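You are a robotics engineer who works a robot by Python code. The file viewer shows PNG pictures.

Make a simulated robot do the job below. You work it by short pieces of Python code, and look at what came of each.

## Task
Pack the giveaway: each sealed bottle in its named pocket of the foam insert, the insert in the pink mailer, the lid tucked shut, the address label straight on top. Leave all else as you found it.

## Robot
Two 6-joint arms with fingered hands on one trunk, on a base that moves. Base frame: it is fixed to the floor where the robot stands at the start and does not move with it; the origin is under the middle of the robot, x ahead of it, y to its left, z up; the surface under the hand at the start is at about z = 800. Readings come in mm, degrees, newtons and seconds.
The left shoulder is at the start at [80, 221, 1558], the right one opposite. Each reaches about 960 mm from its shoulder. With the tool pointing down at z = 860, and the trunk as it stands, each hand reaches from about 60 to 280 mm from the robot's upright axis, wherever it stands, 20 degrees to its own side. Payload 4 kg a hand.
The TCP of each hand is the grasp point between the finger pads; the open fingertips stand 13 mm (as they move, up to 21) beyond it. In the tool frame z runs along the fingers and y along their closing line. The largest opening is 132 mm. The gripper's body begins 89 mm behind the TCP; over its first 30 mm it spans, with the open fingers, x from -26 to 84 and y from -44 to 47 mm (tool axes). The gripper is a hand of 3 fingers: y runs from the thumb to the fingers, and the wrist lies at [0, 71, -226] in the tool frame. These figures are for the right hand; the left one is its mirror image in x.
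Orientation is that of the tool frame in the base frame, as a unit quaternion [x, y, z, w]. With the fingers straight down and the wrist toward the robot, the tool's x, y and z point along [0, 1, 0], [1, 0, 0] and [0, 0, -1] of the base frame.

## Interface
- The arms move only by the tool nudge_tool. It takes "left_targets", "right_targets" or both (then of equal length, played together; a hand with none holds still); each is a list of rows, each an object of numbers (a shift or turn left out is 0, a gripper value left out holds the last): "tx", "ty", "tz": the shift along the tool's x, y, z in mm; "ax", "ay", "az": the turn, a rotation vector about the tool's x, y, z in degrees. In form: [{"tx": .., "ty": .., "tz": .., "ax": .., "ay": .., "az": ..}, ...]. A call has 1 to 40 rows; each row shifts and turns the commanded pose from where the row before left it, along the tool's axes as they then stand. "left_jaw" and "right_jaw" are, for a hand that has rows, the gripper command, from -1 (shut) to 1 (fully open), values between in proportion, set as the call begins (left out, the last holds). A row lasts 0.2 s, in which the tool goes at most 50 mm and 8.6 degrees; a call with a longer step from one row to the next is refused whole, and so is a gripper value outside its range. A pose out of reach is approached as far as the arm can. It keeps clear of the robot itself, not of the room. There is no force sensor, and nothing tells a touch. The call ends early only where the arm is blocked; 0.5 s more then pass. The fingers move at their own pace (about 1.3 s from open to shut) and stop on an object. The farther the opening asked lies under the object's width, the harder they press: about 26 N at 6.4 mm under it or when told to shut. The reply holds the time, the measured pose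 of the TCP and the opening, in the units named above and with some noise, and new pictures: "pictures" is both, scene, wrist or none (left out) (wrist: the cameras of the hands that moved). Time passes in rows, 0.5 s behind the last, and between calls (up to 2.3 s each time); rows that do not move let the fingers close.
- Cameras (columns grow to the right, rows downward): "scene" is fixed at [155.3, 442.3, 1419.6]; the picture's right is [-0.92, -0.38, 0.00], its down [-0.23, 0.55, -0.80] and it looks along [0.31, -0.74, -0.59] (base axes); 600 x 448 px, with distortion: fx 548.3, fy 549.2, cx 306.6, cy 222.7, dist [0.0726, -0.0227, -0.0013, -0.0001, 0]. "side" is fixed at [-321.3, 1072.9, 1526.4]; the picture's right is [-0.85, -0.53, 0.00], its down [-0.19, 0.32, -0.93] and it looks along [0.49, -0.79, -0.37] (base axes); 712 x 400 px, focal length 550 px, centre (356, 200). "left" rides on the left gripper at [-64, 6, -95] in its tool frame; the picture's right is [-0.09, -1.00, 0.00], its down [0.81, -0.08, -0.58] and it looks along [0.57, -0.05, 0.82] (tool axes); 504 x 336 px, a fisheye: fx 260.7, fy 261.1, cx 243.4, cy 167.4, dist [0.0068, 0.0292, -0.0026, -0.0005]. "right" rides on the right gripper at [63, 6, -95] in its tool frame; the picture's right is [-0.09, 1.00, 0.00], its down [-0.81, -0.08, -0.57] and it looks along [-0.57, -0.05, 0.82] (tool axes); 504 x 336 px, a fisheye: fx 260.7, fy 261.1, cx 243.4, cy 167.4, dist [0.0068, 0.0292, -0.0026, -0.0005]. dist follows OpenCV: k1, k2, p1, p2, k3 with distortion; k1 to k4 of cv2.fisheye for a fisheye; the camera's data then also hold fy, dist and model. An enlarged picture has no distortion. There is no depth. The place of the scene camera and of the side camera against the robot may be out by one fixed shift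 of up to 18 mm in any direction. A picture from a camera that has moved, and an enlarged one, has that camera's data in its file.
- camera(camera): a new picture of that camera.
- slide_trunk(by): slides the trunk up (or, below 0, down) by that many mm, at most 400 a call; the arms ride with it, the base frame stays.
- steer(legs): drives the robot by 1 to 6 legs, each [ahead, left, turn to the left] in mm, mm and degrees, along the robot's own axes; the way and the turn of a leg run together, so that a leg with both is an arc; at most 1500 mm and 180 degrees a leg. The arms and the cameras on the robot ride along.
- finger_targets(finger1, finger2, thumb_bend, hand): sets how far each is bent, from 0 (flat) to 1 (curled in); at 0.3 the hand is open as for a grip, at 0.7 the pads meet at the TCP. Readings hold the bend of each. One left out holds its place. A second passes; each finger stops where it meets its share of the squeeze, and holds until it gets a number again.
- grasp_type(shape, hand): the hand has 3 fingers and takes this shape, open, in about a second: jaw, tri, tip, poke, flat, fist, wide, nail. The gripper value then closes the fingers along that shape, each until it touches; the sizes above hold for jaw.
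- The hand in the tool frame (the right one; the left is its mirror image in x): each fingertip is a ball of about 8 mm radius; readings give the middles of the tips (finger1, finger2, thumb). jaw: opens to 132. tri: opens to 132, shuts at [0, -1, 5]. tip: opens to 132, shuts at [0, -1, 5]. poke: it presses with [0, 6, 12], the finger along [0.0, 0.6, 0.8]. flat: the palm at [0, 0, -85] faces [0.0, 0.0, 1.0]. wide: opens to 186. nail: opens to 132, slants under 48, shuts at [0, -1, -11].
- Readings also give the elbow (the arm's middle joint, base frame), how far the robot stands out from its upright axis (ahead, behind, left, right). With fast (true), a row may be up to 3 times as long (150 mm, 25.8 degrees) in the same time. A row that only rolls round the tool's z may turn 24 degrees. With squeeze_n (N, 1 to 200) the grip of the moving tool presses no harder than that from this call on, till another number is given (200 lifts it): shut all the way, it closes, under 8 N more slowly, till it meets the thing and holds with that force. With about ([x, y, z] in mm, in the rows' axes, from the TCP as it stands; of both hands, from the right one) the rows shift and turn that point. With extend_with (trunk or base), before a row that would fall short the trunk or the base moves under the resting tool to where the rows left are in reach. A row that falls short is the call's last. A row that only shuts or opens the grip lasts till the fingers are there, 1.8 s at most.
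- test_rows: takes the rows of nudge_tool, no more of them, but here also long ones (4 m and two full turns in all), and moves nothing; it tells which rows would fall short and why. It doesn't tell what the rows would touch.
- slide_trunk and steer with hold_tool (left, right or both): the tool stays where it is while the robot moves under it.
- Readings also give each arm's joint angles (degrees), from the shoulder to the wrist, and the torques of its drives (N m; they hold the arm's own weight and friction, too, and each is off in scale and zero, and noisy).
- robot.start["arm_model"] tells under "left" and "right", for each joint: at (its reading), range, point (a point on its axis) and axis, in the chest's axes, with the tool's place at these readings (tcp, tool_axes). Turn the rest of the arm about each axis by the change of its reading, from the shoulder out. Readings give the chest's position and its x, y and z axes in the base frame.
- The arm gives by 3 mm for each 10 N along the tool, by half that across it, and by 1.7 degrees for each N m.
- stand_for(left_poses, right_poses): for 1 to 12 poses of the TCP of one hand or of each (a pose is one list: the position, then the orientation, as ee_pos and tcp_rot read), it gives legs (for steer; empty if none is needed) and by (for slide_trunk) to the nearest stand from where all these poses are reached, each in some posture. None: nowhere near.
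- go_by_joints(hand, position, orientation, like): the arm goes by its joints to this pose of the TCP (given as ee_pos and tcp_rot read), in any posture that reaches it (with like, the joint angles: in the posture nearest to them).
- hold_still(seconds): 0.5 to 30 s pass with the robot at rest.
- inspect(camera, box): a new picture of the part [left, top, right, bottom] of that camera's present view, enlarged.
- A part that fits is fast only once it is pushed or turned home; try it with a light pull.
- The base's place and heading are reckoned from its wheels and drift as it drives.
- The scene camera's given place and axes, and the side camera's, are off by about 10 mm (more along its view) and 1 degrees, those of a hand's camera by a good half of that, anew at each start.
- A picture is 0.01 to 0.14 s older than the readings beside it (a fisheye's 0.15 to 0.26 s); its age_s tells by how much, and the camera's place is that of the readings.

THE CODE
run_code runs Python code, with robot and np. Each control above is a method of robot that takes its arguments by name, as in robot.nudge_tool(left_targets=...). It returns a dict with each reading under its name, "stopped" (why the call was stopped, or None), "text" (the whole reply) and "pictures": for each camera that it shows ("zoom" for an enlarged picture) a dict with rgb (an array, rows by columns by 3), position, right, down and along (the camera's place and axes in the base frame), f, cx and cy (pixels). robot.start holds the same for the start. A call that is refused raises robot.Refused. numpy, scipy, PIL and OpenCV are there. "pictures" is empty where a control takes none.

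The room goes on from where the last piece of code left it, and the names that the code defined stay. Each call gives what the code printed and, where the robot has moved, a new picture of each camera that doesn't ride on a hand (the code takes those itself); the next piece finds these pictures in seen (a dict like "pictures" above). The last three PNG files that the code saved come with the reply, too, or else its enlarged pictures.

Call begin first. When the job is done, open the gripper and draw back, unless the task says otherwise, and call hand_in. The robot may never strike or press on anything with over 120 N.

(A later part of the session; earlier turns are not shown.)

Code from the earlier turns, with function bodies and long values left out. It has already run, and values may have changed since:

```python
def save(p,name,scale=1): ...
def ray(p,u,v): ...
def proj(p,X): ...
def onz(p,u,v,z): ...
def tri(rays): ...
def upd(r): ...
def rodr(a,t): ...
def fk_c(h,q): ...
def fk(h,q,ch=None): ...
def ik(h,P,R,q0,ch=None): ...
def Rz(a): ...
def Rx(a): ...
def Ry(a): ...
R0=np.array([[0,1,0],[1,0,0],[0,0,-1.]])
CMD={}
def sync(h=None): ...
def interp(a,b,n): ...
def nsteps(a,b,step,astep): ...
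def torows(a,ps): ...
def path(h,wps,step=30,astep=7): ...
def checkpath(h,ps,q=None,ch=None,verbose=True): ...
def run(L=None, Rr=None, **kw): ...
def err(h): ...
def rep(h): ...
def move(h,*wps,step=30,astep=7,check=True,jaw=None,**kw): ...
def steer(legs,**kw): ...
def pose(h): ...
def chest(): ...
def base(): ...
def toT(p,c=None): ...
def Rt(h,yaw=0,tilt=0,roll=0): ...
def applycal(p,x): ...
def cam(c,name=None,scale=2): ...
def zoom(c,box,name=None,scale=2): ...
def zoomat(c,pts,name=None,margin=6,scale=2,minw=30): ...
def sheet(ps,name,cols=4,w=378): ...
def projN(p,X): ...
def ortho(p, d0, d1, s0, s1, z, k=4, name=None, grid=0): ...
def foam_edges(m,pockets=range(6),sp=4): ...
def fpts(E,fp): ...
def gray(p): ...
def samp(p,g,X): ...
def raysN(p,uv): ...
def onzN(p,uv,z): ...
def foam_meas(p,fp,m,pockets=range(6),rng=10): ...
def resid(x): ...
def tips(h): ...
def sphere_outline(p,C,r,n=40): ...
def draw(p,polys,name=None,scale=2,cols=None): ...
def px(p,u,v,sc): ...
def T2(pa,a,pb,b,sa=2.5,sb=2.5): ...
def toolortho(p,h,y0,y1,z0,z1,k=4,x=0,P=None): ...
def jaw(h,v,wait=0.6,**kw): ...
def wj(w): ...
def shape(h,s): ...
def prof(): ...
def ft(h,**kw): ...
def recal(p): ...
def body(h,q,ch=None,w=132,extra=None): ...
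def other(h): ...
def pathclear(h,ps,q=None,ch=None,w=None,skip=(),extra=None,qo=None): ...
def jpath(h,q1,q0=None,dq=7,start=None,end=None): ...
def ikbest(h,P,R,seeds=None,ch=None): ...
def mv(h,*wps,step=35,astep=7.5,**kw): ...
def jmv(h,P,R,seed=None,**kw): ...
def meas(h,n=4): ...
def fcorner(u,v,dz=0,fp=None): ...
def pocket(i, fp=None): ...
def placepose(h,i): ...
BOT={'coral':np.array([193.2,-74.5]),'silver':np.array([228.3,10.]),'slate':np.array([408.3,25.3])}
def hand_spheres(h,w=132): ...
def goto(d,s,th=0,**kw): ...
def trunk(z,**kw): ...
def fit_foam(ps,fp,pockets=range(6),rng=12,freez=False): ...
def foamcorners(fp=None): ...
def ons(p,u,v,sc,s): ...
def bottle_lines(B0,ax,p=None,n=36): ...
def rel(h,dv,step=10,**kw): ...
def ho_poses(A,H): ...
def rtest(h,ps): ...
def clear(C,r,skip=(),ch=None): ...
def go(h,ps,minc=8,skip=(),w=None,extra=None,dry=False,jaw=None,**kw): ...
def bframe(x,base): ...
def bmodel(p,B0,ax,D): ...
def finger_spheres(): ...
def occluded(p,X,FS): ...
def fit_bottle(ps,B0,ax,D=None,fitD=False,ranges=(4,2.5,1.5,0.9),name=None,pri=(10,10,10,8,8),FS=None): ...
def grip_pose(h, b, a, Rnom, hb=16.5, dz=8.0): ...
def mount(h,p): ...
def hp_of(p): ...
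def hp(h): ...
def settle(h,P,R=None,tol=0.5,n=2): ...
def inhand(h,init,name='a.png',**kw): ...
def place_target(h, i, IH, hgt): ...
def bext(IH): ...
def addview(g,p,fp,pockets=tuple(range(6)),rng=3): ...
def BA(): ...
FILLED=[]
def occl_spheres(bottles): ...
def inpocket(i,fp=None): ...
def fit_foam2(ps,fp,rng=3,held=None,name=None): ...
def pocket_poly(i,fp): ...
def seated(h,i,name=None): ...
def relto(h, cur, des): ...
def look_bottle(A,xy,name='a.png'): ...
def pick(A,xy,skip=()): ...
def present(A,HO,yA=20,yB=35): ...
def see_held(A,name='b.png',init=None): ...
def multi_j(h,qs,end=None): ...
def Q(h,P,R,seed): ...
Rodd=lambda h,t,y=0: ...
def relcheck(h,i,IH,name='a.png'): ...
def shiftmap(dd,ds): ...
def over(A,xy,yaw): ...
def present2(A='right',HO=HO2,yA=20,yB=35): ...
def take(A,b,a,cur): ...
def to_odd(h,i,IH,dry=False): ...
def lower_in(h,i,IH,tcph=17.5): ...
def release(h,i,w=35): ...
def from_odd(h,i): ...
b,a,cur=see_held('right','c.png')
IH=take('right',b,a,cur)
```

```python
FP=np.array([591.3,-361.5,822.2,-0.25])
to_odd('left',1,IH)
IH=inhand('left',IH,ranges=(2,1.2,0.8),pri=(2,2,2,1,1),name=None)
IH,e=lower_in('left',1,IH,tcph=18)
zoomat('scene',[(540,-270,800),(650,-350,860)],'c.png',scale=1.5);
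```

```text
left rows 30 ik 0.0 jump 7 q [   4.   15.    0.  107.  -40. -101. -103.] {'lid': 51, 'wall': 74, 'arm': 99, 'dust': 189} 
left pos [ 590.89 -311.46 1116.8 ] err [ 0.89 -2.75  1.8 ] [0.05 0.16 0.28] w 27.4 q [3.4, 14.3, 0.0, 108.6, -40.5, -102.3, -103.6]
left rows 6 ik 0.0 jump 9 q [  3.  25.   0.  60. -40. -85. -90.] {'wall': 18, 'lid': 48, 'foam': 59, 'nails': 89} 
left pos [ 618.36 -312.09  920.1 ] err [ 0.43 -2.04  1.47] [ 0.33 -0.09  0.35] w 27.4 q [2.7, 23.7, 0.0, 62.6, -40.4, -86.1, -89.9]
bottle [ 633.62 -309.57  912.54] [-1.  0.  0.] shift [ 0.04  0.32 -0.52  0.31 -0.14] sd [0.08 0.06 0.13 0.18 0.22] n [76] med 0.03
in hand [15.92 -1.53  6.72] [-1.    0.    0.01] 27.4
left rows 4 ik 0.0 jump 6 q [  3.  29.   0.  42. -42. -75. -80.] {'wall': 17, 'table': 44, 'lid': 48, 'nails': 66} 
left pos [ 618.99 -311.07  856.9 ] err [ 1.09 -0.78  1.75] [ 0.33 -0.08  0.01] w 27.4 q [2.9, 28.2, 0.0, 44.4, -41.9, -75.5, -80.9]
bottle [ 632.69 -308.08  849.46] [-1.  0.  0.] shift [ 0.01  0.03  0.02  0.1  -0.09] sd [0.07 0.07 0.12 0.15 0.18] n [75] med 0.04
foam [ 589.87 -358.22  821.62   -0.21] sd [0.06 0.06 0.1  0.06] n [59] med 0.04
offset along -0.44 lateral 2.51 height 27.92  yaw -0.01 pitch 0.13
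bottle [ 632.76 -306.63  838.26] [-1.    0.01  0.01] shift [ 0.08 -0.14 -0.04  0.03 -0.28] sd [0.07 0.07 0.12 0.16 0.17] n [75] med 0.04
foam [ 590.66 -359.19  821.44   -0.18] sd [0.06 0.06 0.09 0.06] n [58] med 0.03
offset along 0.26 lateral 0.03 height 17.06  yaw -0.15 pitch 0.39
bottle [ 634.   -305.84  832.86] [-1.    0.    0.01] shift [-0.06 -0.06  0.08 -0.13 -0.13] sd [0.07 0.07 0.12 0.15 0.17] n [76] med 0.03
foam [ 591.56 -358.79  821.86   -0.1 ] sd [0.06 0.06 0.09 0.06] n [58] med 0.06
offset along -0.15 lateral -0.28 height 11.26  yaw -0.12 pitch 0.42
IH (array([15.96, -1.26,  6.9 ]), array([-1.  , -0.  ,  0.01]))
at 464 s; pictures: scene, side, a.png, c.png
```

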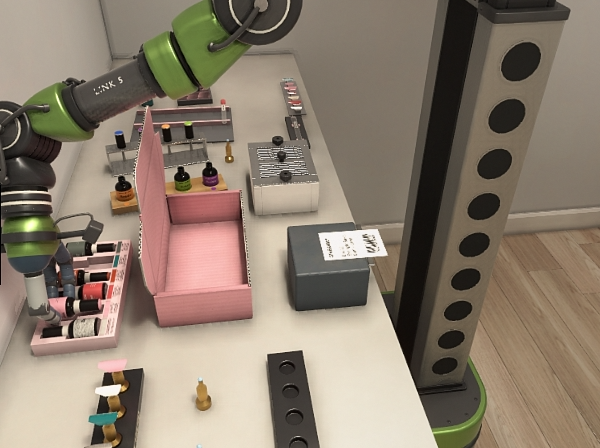

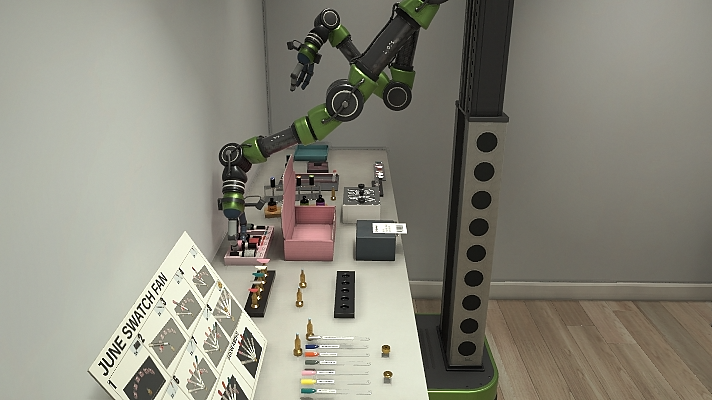

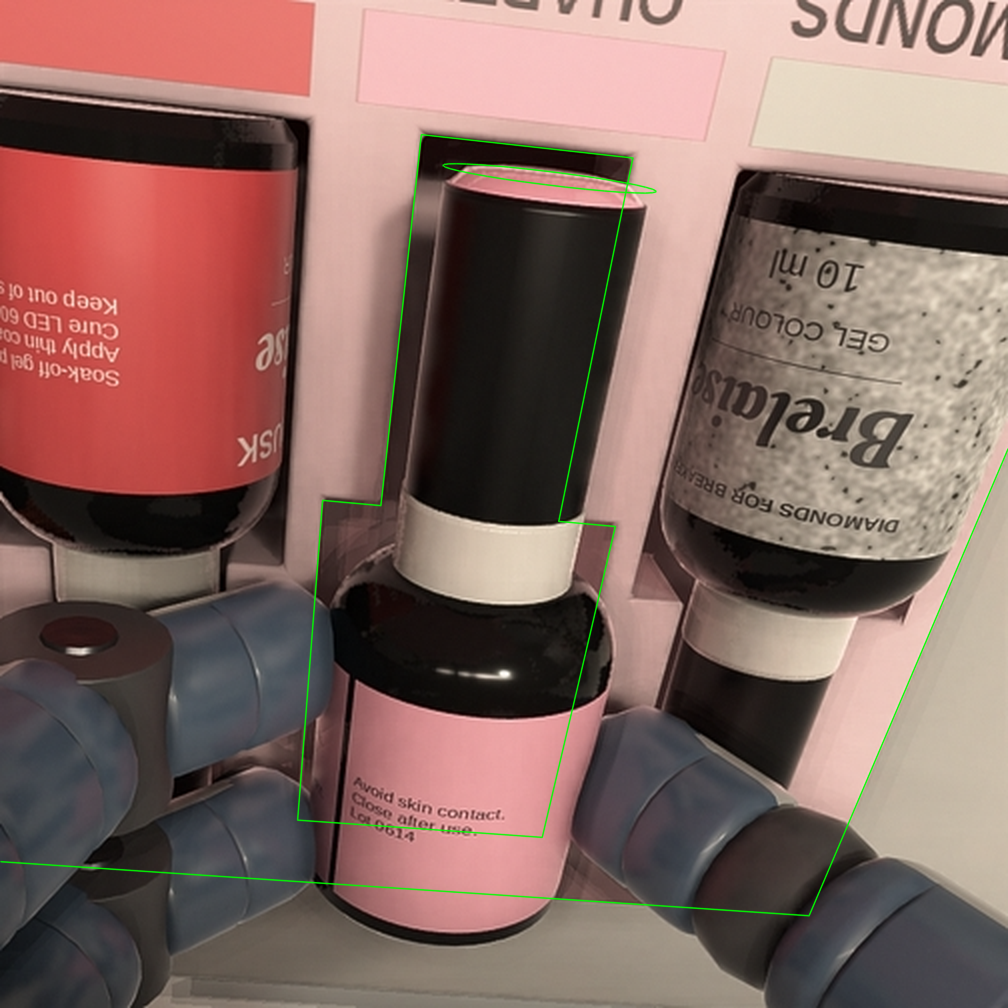

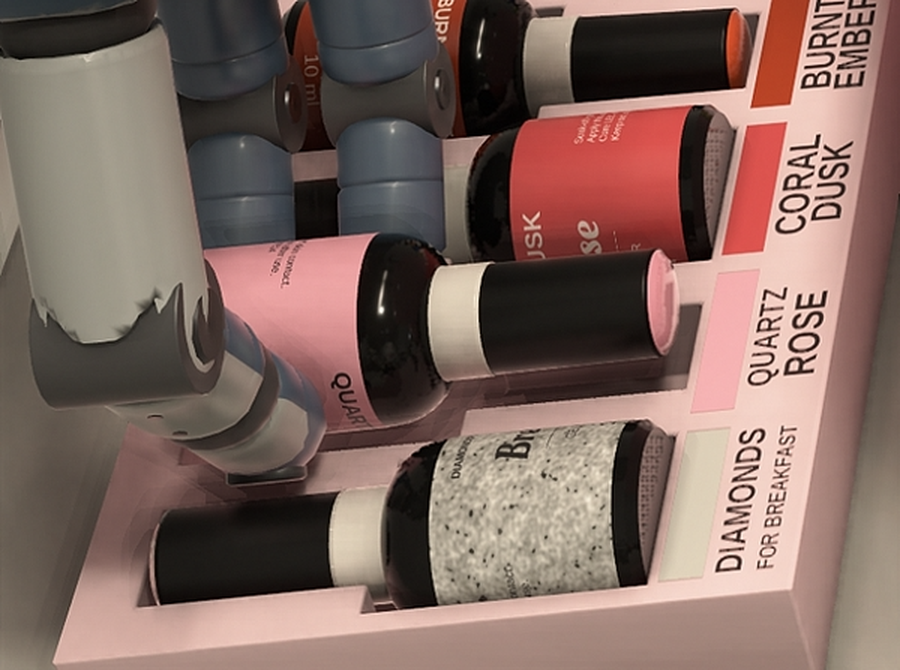

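```python
rel('left',[0,0,-0.8]); release('left',1)
from_odd('left',1)
zoomat('scene',foamcorners(),'c.png',scale=1.7)
BOT['teal']=np.array([556.5,-1066])
jmv('right',np.r_[BOT['teal'],980],Rt('right',-40,0),seed=[40,5,0,95,38,-90,105],jaw=wj(40))
mv('right',(np.r_[BOT['teal'],910],None)); upd(robot.hold_still(seconds=0.5)); v=cam('right','b.png')
```

```text
left pos [ 617.81 -306.7   839.  ] err [0.11 1.05 1.63] [0.33 0.05 0.  ] w 27.4 q [3.2, 30.7, 0.0, 36.6, -42.9, -71.5, -77.5]
left rows 5 ik 0.0 jump 5 q [  3.  25.   0.  58. -40. -83. -88.] {'wall': 18, 'table': 40, 'lid': 48, 'nails': 63} 
left pos [ 616.52 -307.08  910.7 ] err [-1.19  0.67  3.33] [0.22 0.08 0.  ] w 35.9 q [3.2, 24.0, 0.0, 60.3, -40.5, -84.3, -89.0]
left rows 7 ik 0.0 jump 9 q [   4.   15.    0.  108.  -40. -102. -103.] {'wall': 23, 'lid': 45, 'foam': 86, 'nails': 98} 
left pos [ 587.59 -307.66 1114.6 ] err [-2.41  1.05 -0.4 ] [-0.04  0.19  0.15] w 35.9 q [3.8, 13.9, 0.0, 108.8, -40.3, -101.8, -103.6]
left rows 28 ik 0.0 jump 7 q [ 16. -11.   0. 131.  48. -93.  75.] {'lid': 61, 'wall': 71, 'printer': 204, 'dust': 240} 
left pos [ 498.75 -400.89 1121.8 ] err [-1.25 -0.89  1.8 ] [0.08 0.35 0.1 ] w 35.9 q [15.8, -11.8, 0.0, 132.0, 48.0, -93.2, 75.8]
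right rows 9 ik 0.0 jump 8 q [ 32.  20.   0.  78.  40. -92. 101.] {'wall': 59, 'plate': 139, 'cards': 140, 'tray': 152} 
right pos [  556.78 -1066.83   977.7 ] err [ 0.28 -0.83 -2.3 ] [-0.09  0.07  0.04] w 39.9 q [32.7, 19.0, 0.0, 79.3, 39.7, -92.0, 100.4]
right rows 2 ik 0.0 jump 7 q [ 32.  20.   0.  66.  40. -82.  93.] {'wall': 67, 'plate': 70, 'cards': 78, 'table': 99} 
right pos [  556.71 -1069.02   909.2 ] err [ 0.21 -3.02 -0.8 ] [0.23 0.12 0.04] w 39.9 q [32.9, 20.2, 0.0, 66.0, 40.1, -83.0, 92.6]
at 480 s; pictures: scene, side, a.png, c.png, b.png
```

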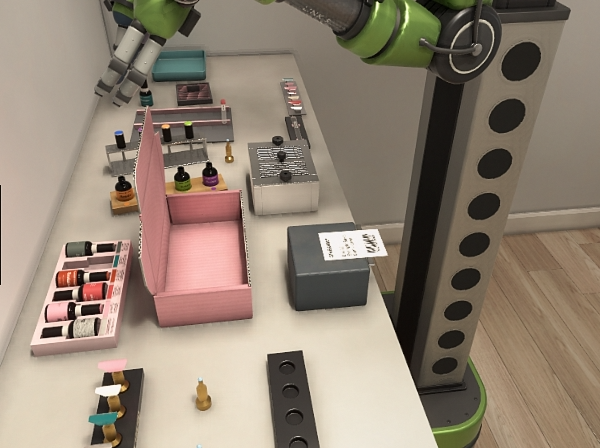

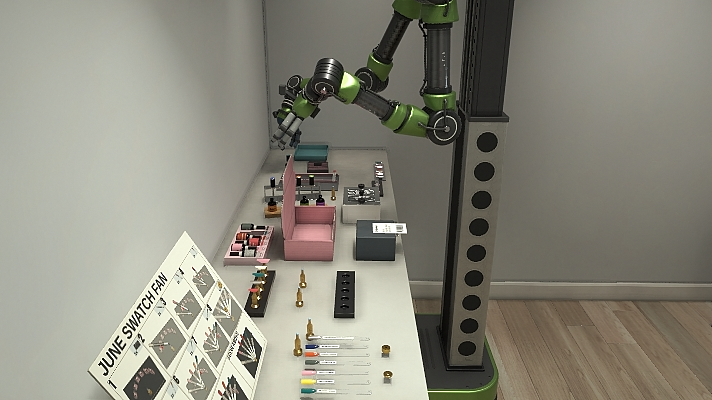

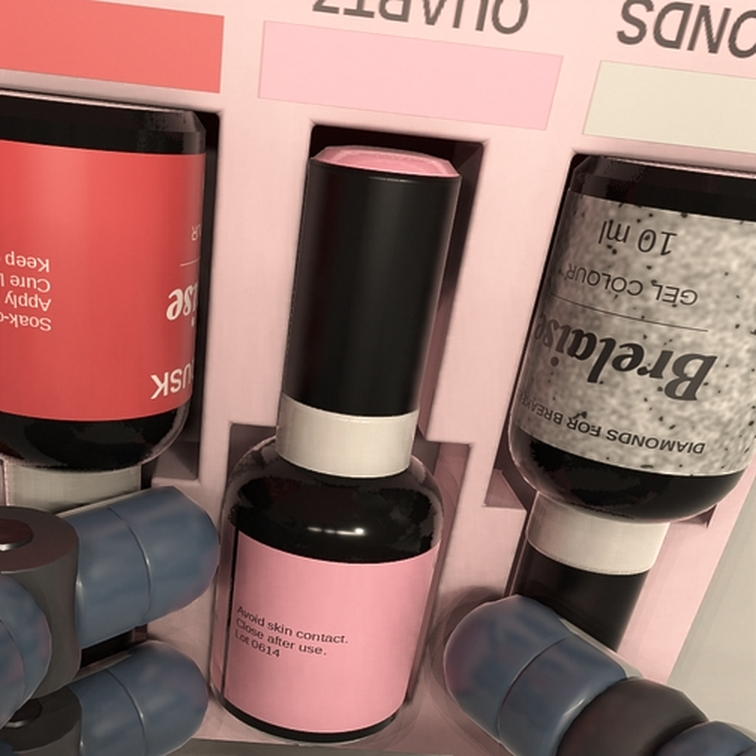

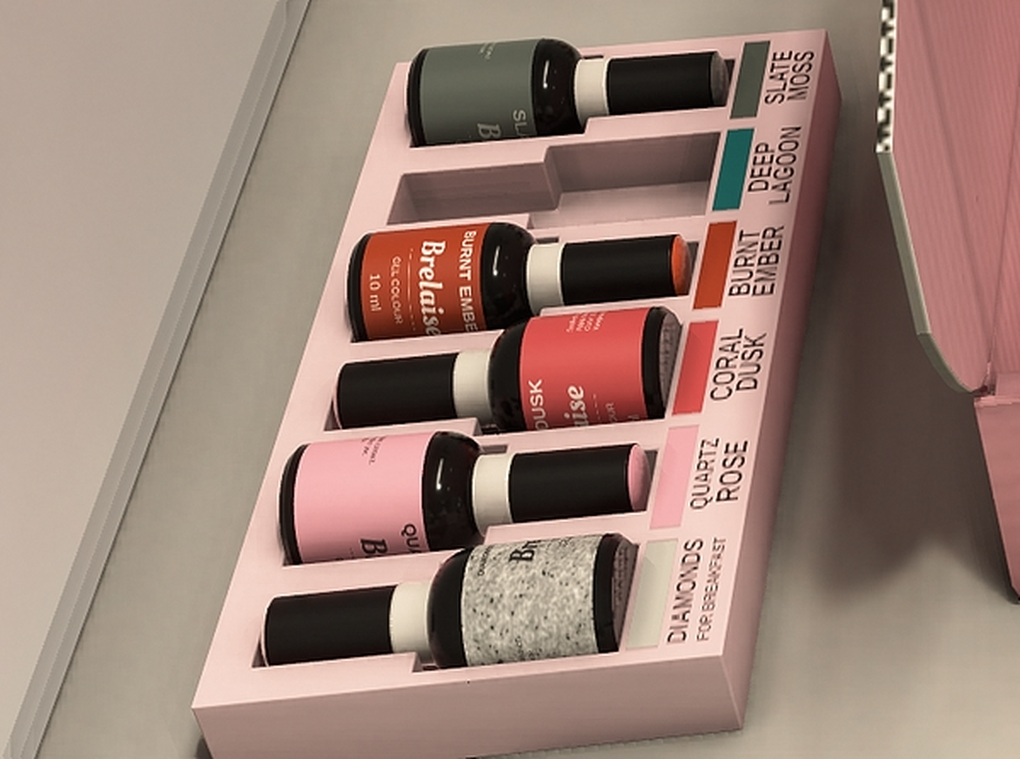

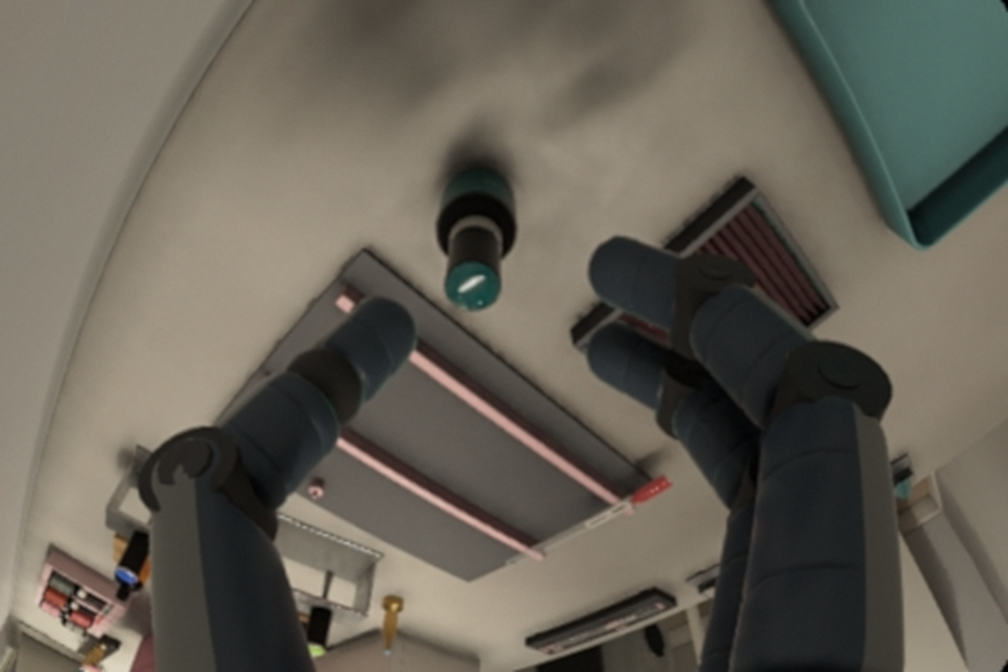

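```python
xt=onz(v,472/2-.25,285/2-.25,869.5); print(xt)
pick('right',xt[:2])
present2(); b,a,cur=see_held('right','c.png')
IH=take('right',b,a,cur)
```

```text
[  555.42 -1058.89   869.5 ]
bottle [  554.09 -1058.24   797.75] [ 0. -0.  1.] shift [-1.28  0.61  0.25 -0.13  0.02] sd [0.12 0.13 0.48 0.12 0.1 ] n [100] med 0.13
right rows 4 ik 0.0 jump 4 q [ 31.  21.   0.  57.  41. -75.  88.] {'plate': 24, 'cards': 47, 'table': 54, 'wall': 67} 
right pos [  556.25 -1054.75   864.6 ] err [-0.04 -2.18 -0.61] [0.23 0.12 0.04] w 39.9 q [31.5, 20.9, 0.0, 57.3, 41.0, -76.1, 88.4]
bottle [  556.01 -1056.71   798.76] [ 0. -0.  1.] shift [ 2.07  1.49  1.26 -0.28 -0.07] sd [0.13 0.11 0.41 0.15 0.1 ] n [100] med 0.12
bottle in hand frame [ 0.85  1.69 64.75]
right pos [  557.29 -1056.1    864.3 ] err [ 0.48 -2.84 -0.91] [0.16 0.03 0.04] w 39.9 q [31.5, 21.1, 0.0, 57.0, 41.1, -75.9, 88.3]
9.3 [[12.0, 11.0, 5.3], [-12.2, 11.4, 5.2], [-0.1, -12.4, 2.9]]
right pos [  557.3  -1055.52   903.3 ] err [ 0.48 -2.25 -1.91] [0.23 0.12 0.04] w 9.3 q [31.4, 19.1, 0.0, 66.7, 40.0, -81.8, 93.5]
9.3
right rows 17 ik 0.0 jump 8 q [ -19.   11.    0.  122.   31. -104.  144.] {'plate': 43, 'table': 66, 'wall': 66, 'cards': 73} 
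right pos [ 481.57 -662.6  1157.  ] err [ 1.57 -2.6   0.  ] [0.05 0.1  0.36] w 9.4 q [-18.2, 11.3, 0.0, 122.4, 31.9, -104.2, 143.6]
left rows 12 ik 0.0 jump 7 q [ -8. -28.   0. 111.  93. -66.  -7.] {'arm': 42, 'lid': 50, 'wall': 157, 'printer': 172} 
left pos [ 422.11 -621.65 1108.2 ] err [-0.55 -1.8   0.2 ] [0.09 0.43 0.38] w 51.9 q [-9.0, -29.2, 0.0, 112.3, 93.0, -65.2, -7.2]
bottle [ 481.57 -664.74 1093.49] [-0.04  0.    1.  ] shift [ 0.75 -0.04  0.16  2.11  1.11] sd [0.16 0.14 0.09 0.35 0.12] n [86] med 0.03
left rows 6 ik 0.0 jump 2 q [-16. -19.   0. 104.  94. -59.  -9.] {'lid': 48, 'printer': 167, 'dust': 172, 'wall': 183} 
left pos [ 475.56 -660.54 1109.9 ] err [ 0.38 -0.53  1.5 ] [0.05 0.47 0.33] w 51.9 q [-16.2, -19.9, 0.0, 105.3, 93.6, -58.2, -8.1]
bottle [ 482.37 -665.65 1092.26] [-0.02  0.02  1.  ] shift [-0.16 -0.33 -1.19 -0.49 -1.16] sd [0.1  0.1  0.09 0.26 0.13] n [84] med 0.03
body centre in hand [ 1.18 -0.68  6.9 ] [-1.    0.02  0.01]
left rows 1 ik 0.0 jump 1 q [-16. -19.   0. 104.  94. -59.  -8.] {'lid': 47, 'dust': 174, 'printer': 174, 'wall': 183} 
left pos [ 474.47 -660.57 1108.1 ] err [-0.28 -0.07  0.84] [ 0.46 -0.12  0.36] w 51.9 q [-16.3, -19.9, 0.0, 105.1, 94.0, -58.1, -7.9]
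bottle [ 482.5  -665.33 1093.64] [-0.02  0.01  1.  ] shift [ 0.8  -0.07  0.6  -0.23 -0.46] sd [0.1  0.1  0.08 0.26 0.12] n [85] med 0.03
body centre in hand [-0.58  0.28  7.66] [-1.    0.01  0.  ]
26.3 [[-11.8, 20.7, 5.2], [12.2, 20.5, 4.9], [0.5, -21.0, 3.1]]
right rows 11 ik 0.0 jump 4 q [   4.    2.    0.  138.   34. -105.  117.] {'wall': 133, 'lid': 134, 'dust': 232, 'brushes': 265} 
right pos [ 489.8  -834.82 1193.3 ] err [-0.2  -4.82  1.3 ] [ 0.24 -0.02  0.39] w 44.2 q [4.5, 1.8, 0.0, 138.7, 35.0, -105.5, 116.9]
bottle [ 482.11 -665.99 1094.01] [-0.02  0.02  1.  ] shift [ 0.16 -0.18  0.57 -0.02 -1.02] sd [0.1  0.11 0.08 0.26 0.13] n [75] med 0.04
in hand [15.43 -0.59  7.25] [-1.    0.02 -0.  ] 26.2
at 506 s; pictures: scene, side, c.png, a.png, b.png
```

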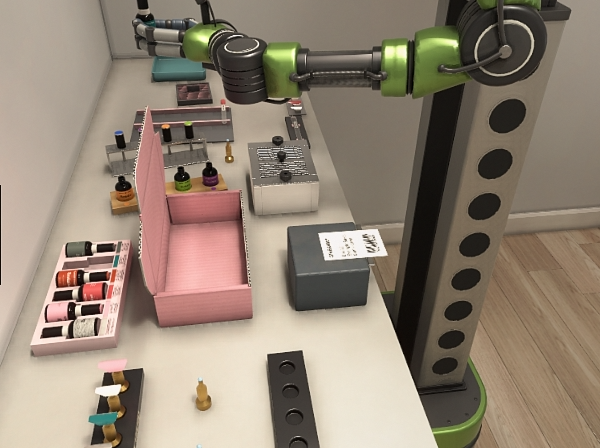

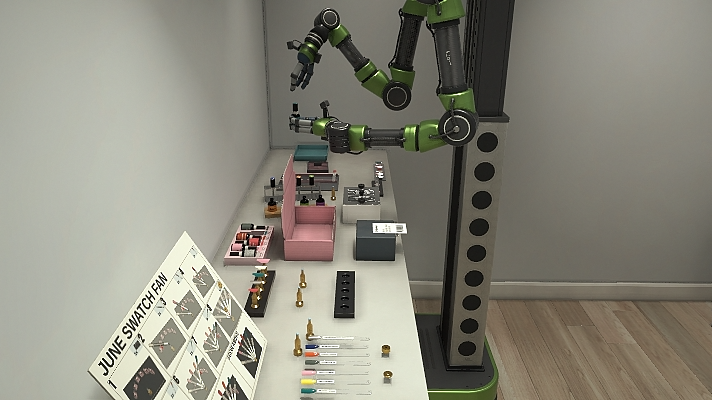

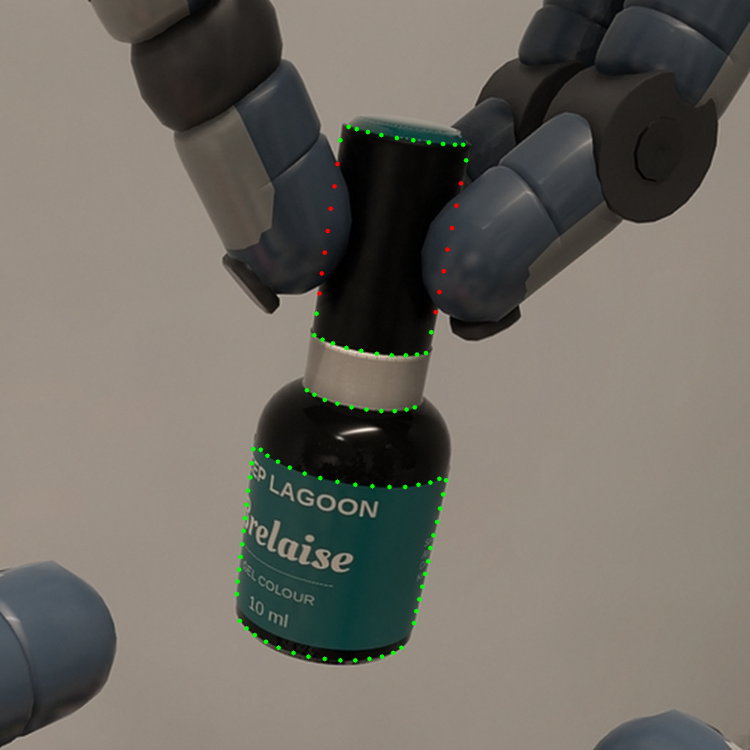

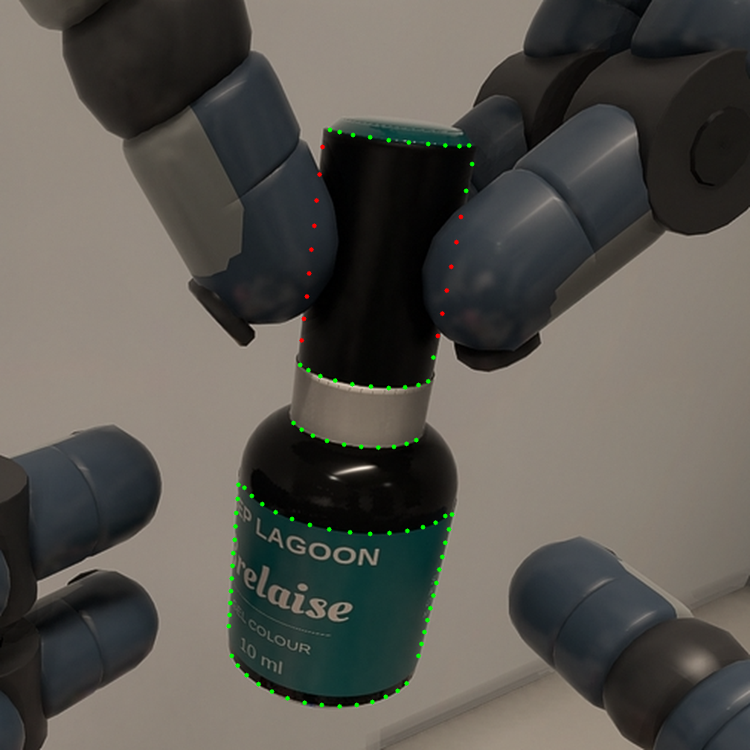

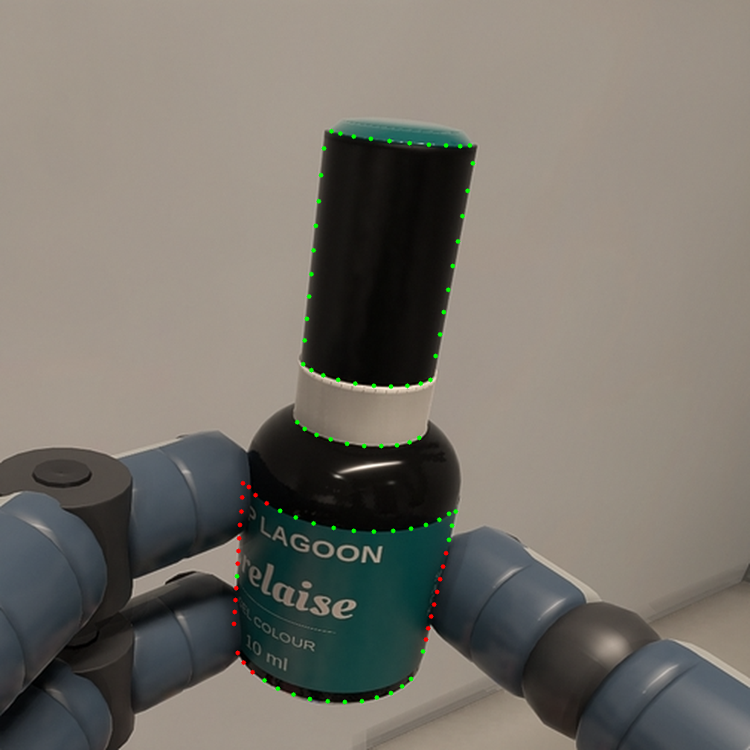

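```python
FP=np.array([591.3,-361.,822.,-0.25])
T0=place_target('left',4,IH,90)
mv('left',((470,-560,1135),Rt('left',-25,70)),((560,-440,1115),Rt('left',0,18)),((580,-415,1020),Rt('left',0,3)),T0,extra=bext(IH)); upd(robot.hold_still(seconds=0.5))
IH=inhand('left',IH,ranges=(2,1.2,0.8),pri=(2,2,2,1,1),name=None)
IH,e=lower_in('left',4,IH,tcph=17.7)
zoomat('scene',[(540,-380,800),(650,-460,860)],'c.png',scale=1.5);
```

```text
left rows 18 ik 0.0 jump 11 q [  8.  18.   0.  71.  40. -95.  83.] {'wall': 27, 'lid': 45, 'foam': 59, 'box': 87} 
left pos [ 576.27 -414.68  919.7 ] err [ 0.06 -1.24  0.45] [ 0.11 -0.04  0.42] w 26.1 q [7.7, 16.6, 0.0, 73.2, 39.6, -94.9, 83.7]
bottle [ 561.33 -414.98  912.44] [1.   0.01 0.  ] shift [ 0.04 -0.75 -0.64  0.04 -0.13] sd [0.08 0.06 0.14 0.12 0.26] n [77] med 0.03
in hand [15.38 -1.35  7.96] [-1.    0.02 -0.  ] 26.2
left rows 4 ik 0.0 jump 5 q [  8.  20.   0.  56.  40. -85.  75.] {'wall': 26, 'lid': 31, 'table': 45, 'box': 74} 
left pos [ 576.38 -412.98  858.5 ] err [ 0.18 -0.3   2.58] [ 0.14 -0.06  0.54] w 26.2 q [7.8, 19.1, 0.0, 58.9, 39.6, -85.9, 76.1]
bottle [ 560.9  -413.83  850.48] [1. 0. 0.] shift [ 0.02 -0.03  0.03  0.26  0.07] sd [0.07 0.06 0.12 0.11 0.2 ] n [77] med 0.03
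foam [ 589.85 -359.95  821.81   -0.01] sd [0.08 0.12 0.22 0.08] n [40] med 0.06
offset along 1.36 lateral -0.96 height 28.85  yaw 0.16 pitch 0.28
bottle [ 558.32 -412.61  838.12] [ 1.   -0.01 -0.01] shift [ 0.02  0.06  0.04 -0.04 -0.01] sd [0.07 0.06 0.12 0.11 0.2 ] n [77] med 0.03
foam [ 589.72 -359.71  821.85   -0.07] sd [0.08 0.11 0.16 0.07] n [43] med 0.07
offset along -1.03 lateral -0.35 height 16.07  yaw -0.35 pitch -0.32
bottle [ 560.67 -412.3   830.65] [ 1.   -0.01 -0.01] shift [ 0.05  0.15  0.04 -0.33  0.17] sd [0.08 0.06 0.13 0.11 0.2 ] n [77] med 0.05
foam [ 590.8  -359.82  820.47   -0.25] sd [0.07 0.11 0.12 0.07] n [45] med 0.06
offset along 0.41 lateral 0.16 height 9.78  yaw -0.07 pitch -0.62
IH (array([15.3 , -1.17,  7.71]), array([-1.  ,  0.02,  0.  ]))
at 515 s; pictures: scene, side, a.png, c.png
```

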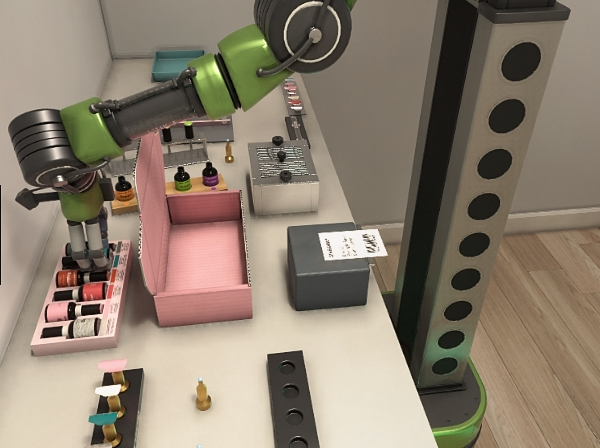

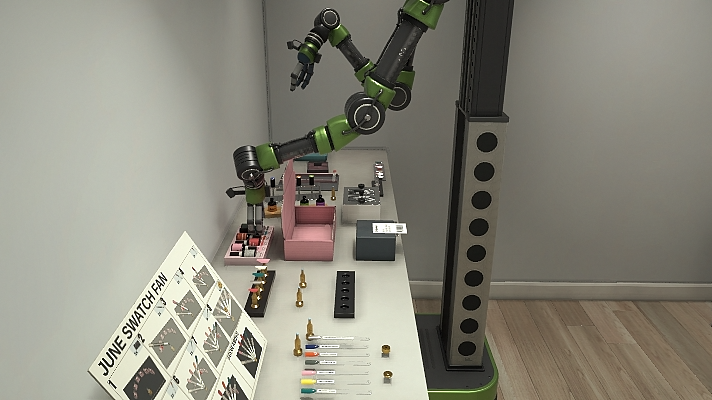

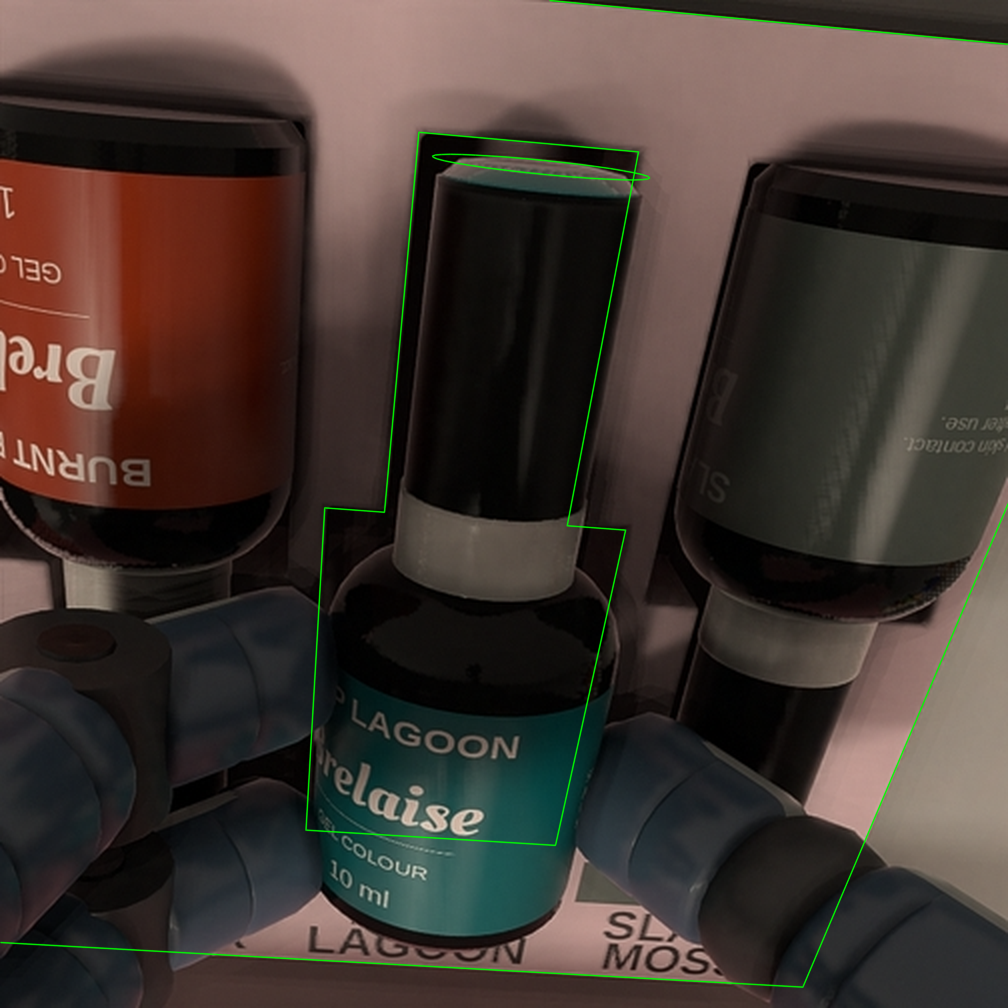

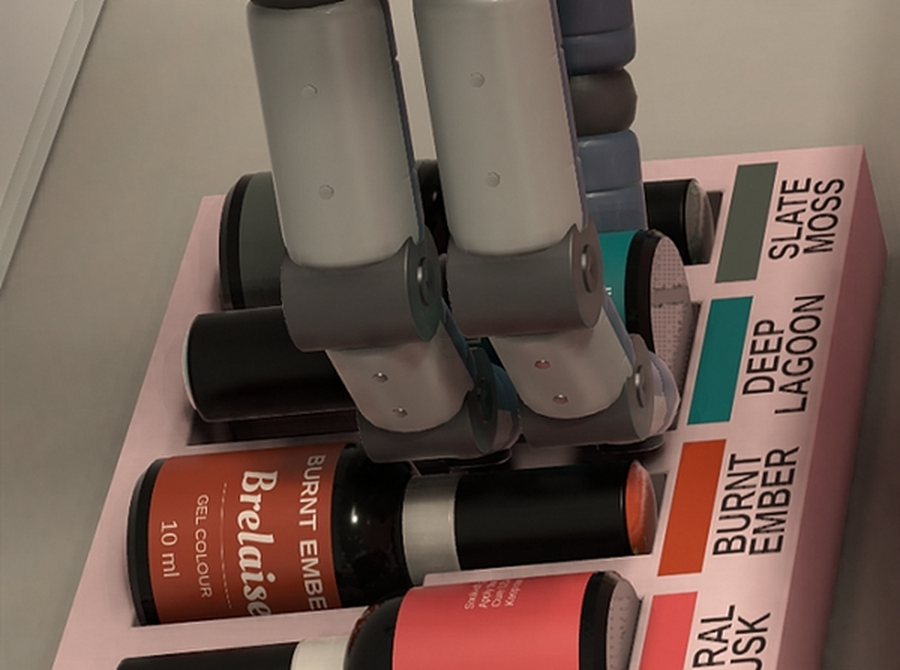

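```python
rel('left',[-0.5,0,-0.3]); release('left',4)
mv('left',((580,-400,1020),Rt('left',0,3)),((550,-370,1120),Rt('left',0,22)),jaw=1); upd(robot.hold_still(seconds=1))
zoomat('scene',foamcorners(),'c.png',scale=1.7); zF=zoomat('left',foamcorners(),'b.png',margin=8)
```

```text
left pos [ 576.15 -410.49  839.3 ] err [0.74 0.82 1.65] [0.16 0.13 0.  ] w 26.5 q [7.9, 20.9, 0.0, 52.9, 39.5, -83.4, 73.3]
left rows 5 ik 0.0 jump 4 q [  8.  18.   0.  69.  39. -93.  81.] {'wall': 27, 'lid': 28, 'table': 41, 'box': 74} 
left pos [ 575.34 -413.52  910.7 ] err [-0.07 -2.21  3.05] [0.27 0.09 0.  ] w 35.3 q [7.8, 17.1, 0.0, 70.7, 39.4, -94.1, 82.2]
left rows 8 ik 0.0 jump 8 q [  16.    7.    0.  117.   47. -108.   88.] {'wall': 27, 'lid': 46, 'foam': 87, 'box': 100} 
left pos [ 549.83 -371.67 1120.9 ] err [-0.17 -1.67  0.9 ] [0.19 0.12 0.37] w 131.6 q [15.9, 6.7, 0.0, 118.3, 46.9, -108.5, 89.2]
at 522 s; pictures: scene, side, a.png, c.png, b.png
```

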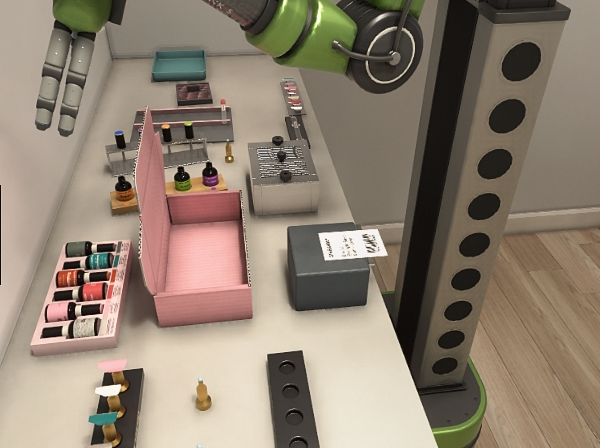

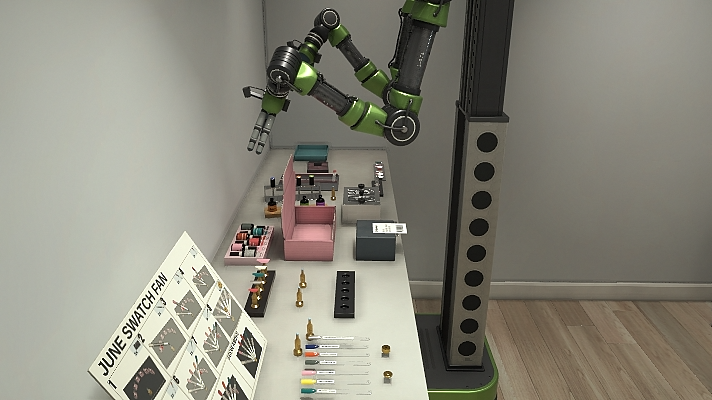

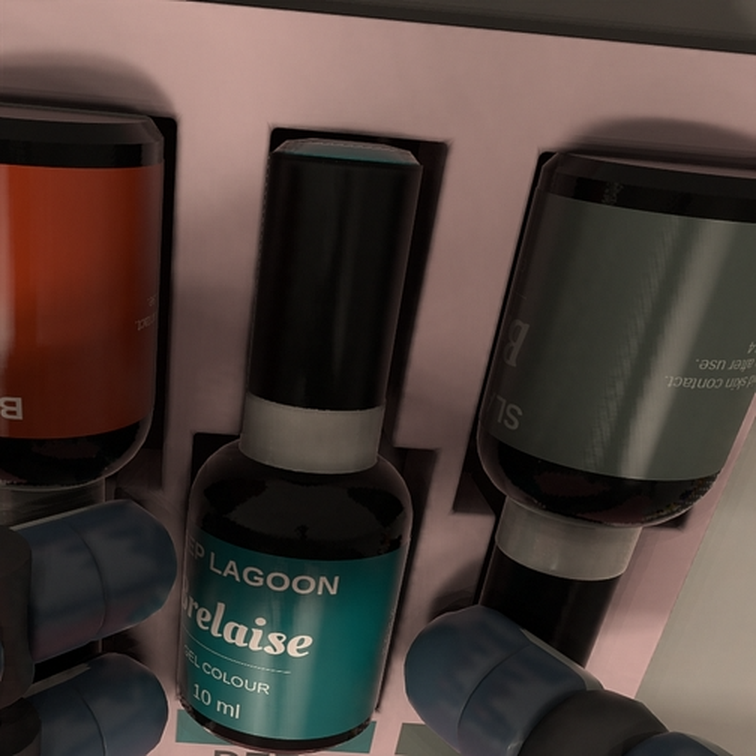

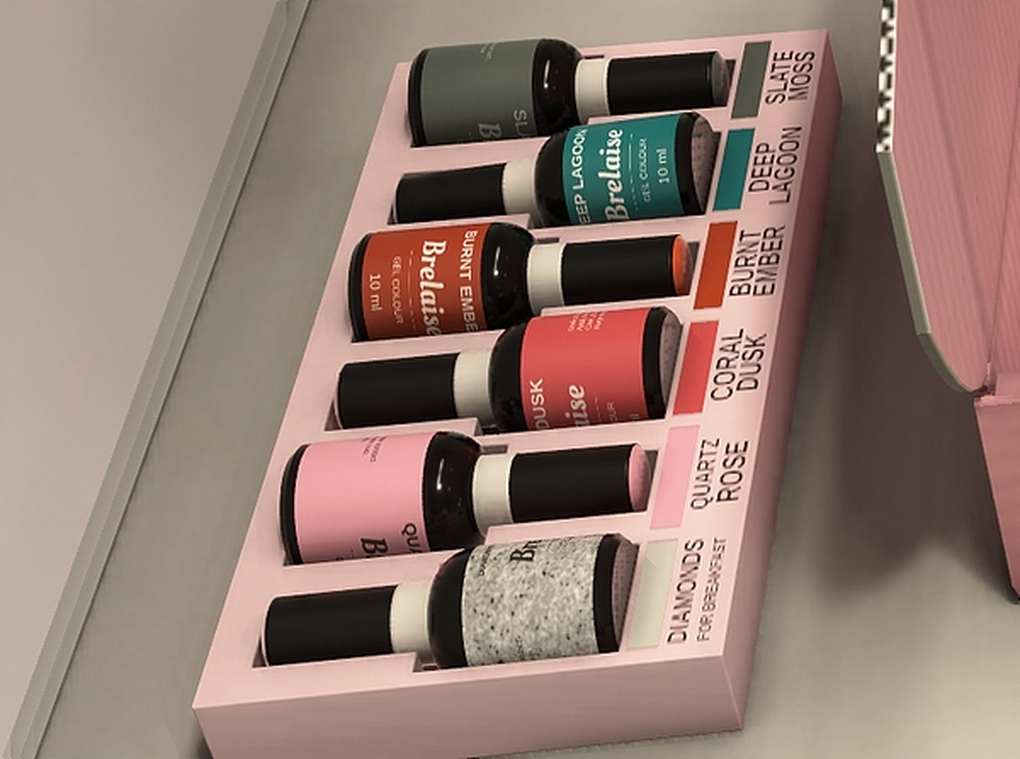

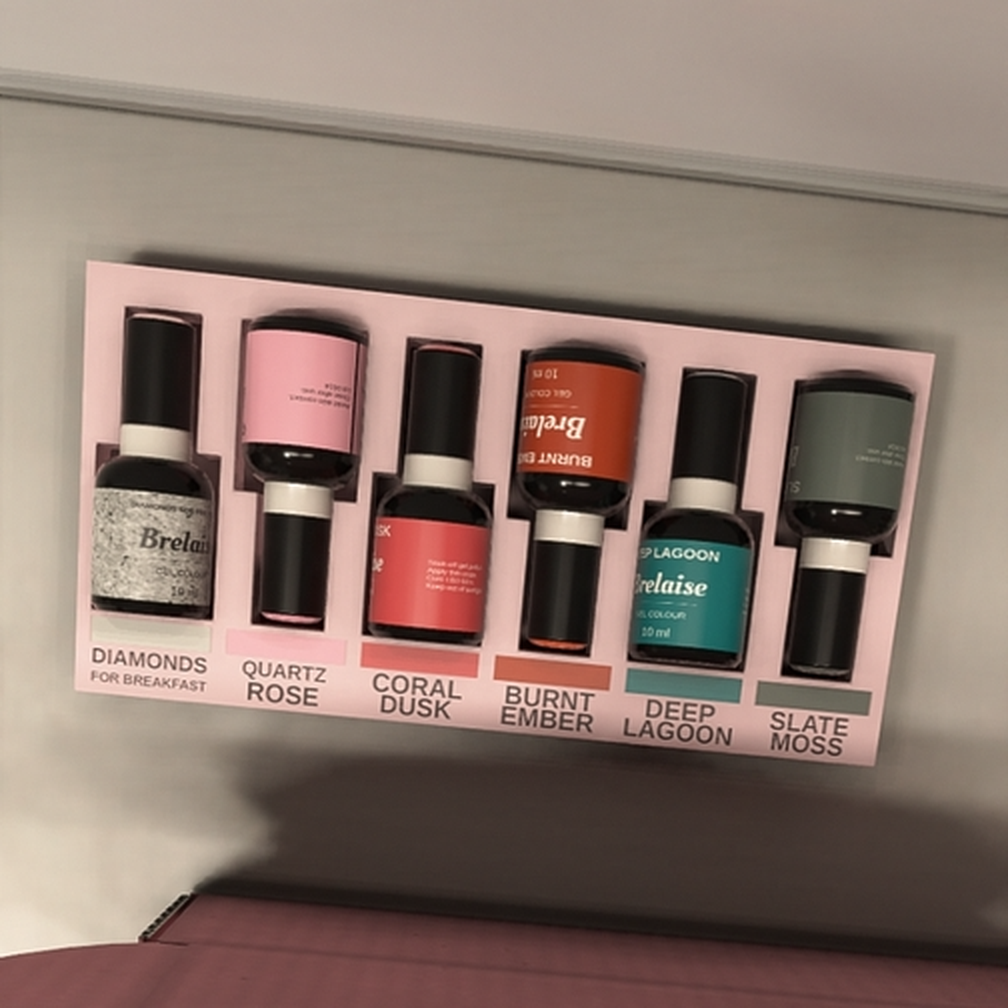

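```python
zoomat('scene',[(550,-385,815),(645,-475,840)],'a.png',scale=2,margin=2); zoomat('side',[(545,-330,815),(650,-475,840)],'b.png',scale=2,margin=2)
zoomat('left',[(550,-365,822),(640,-470,822)],'c.png',margin=2);
```

```text
at 522 s; pictures: a.png, b.png, c.png
```

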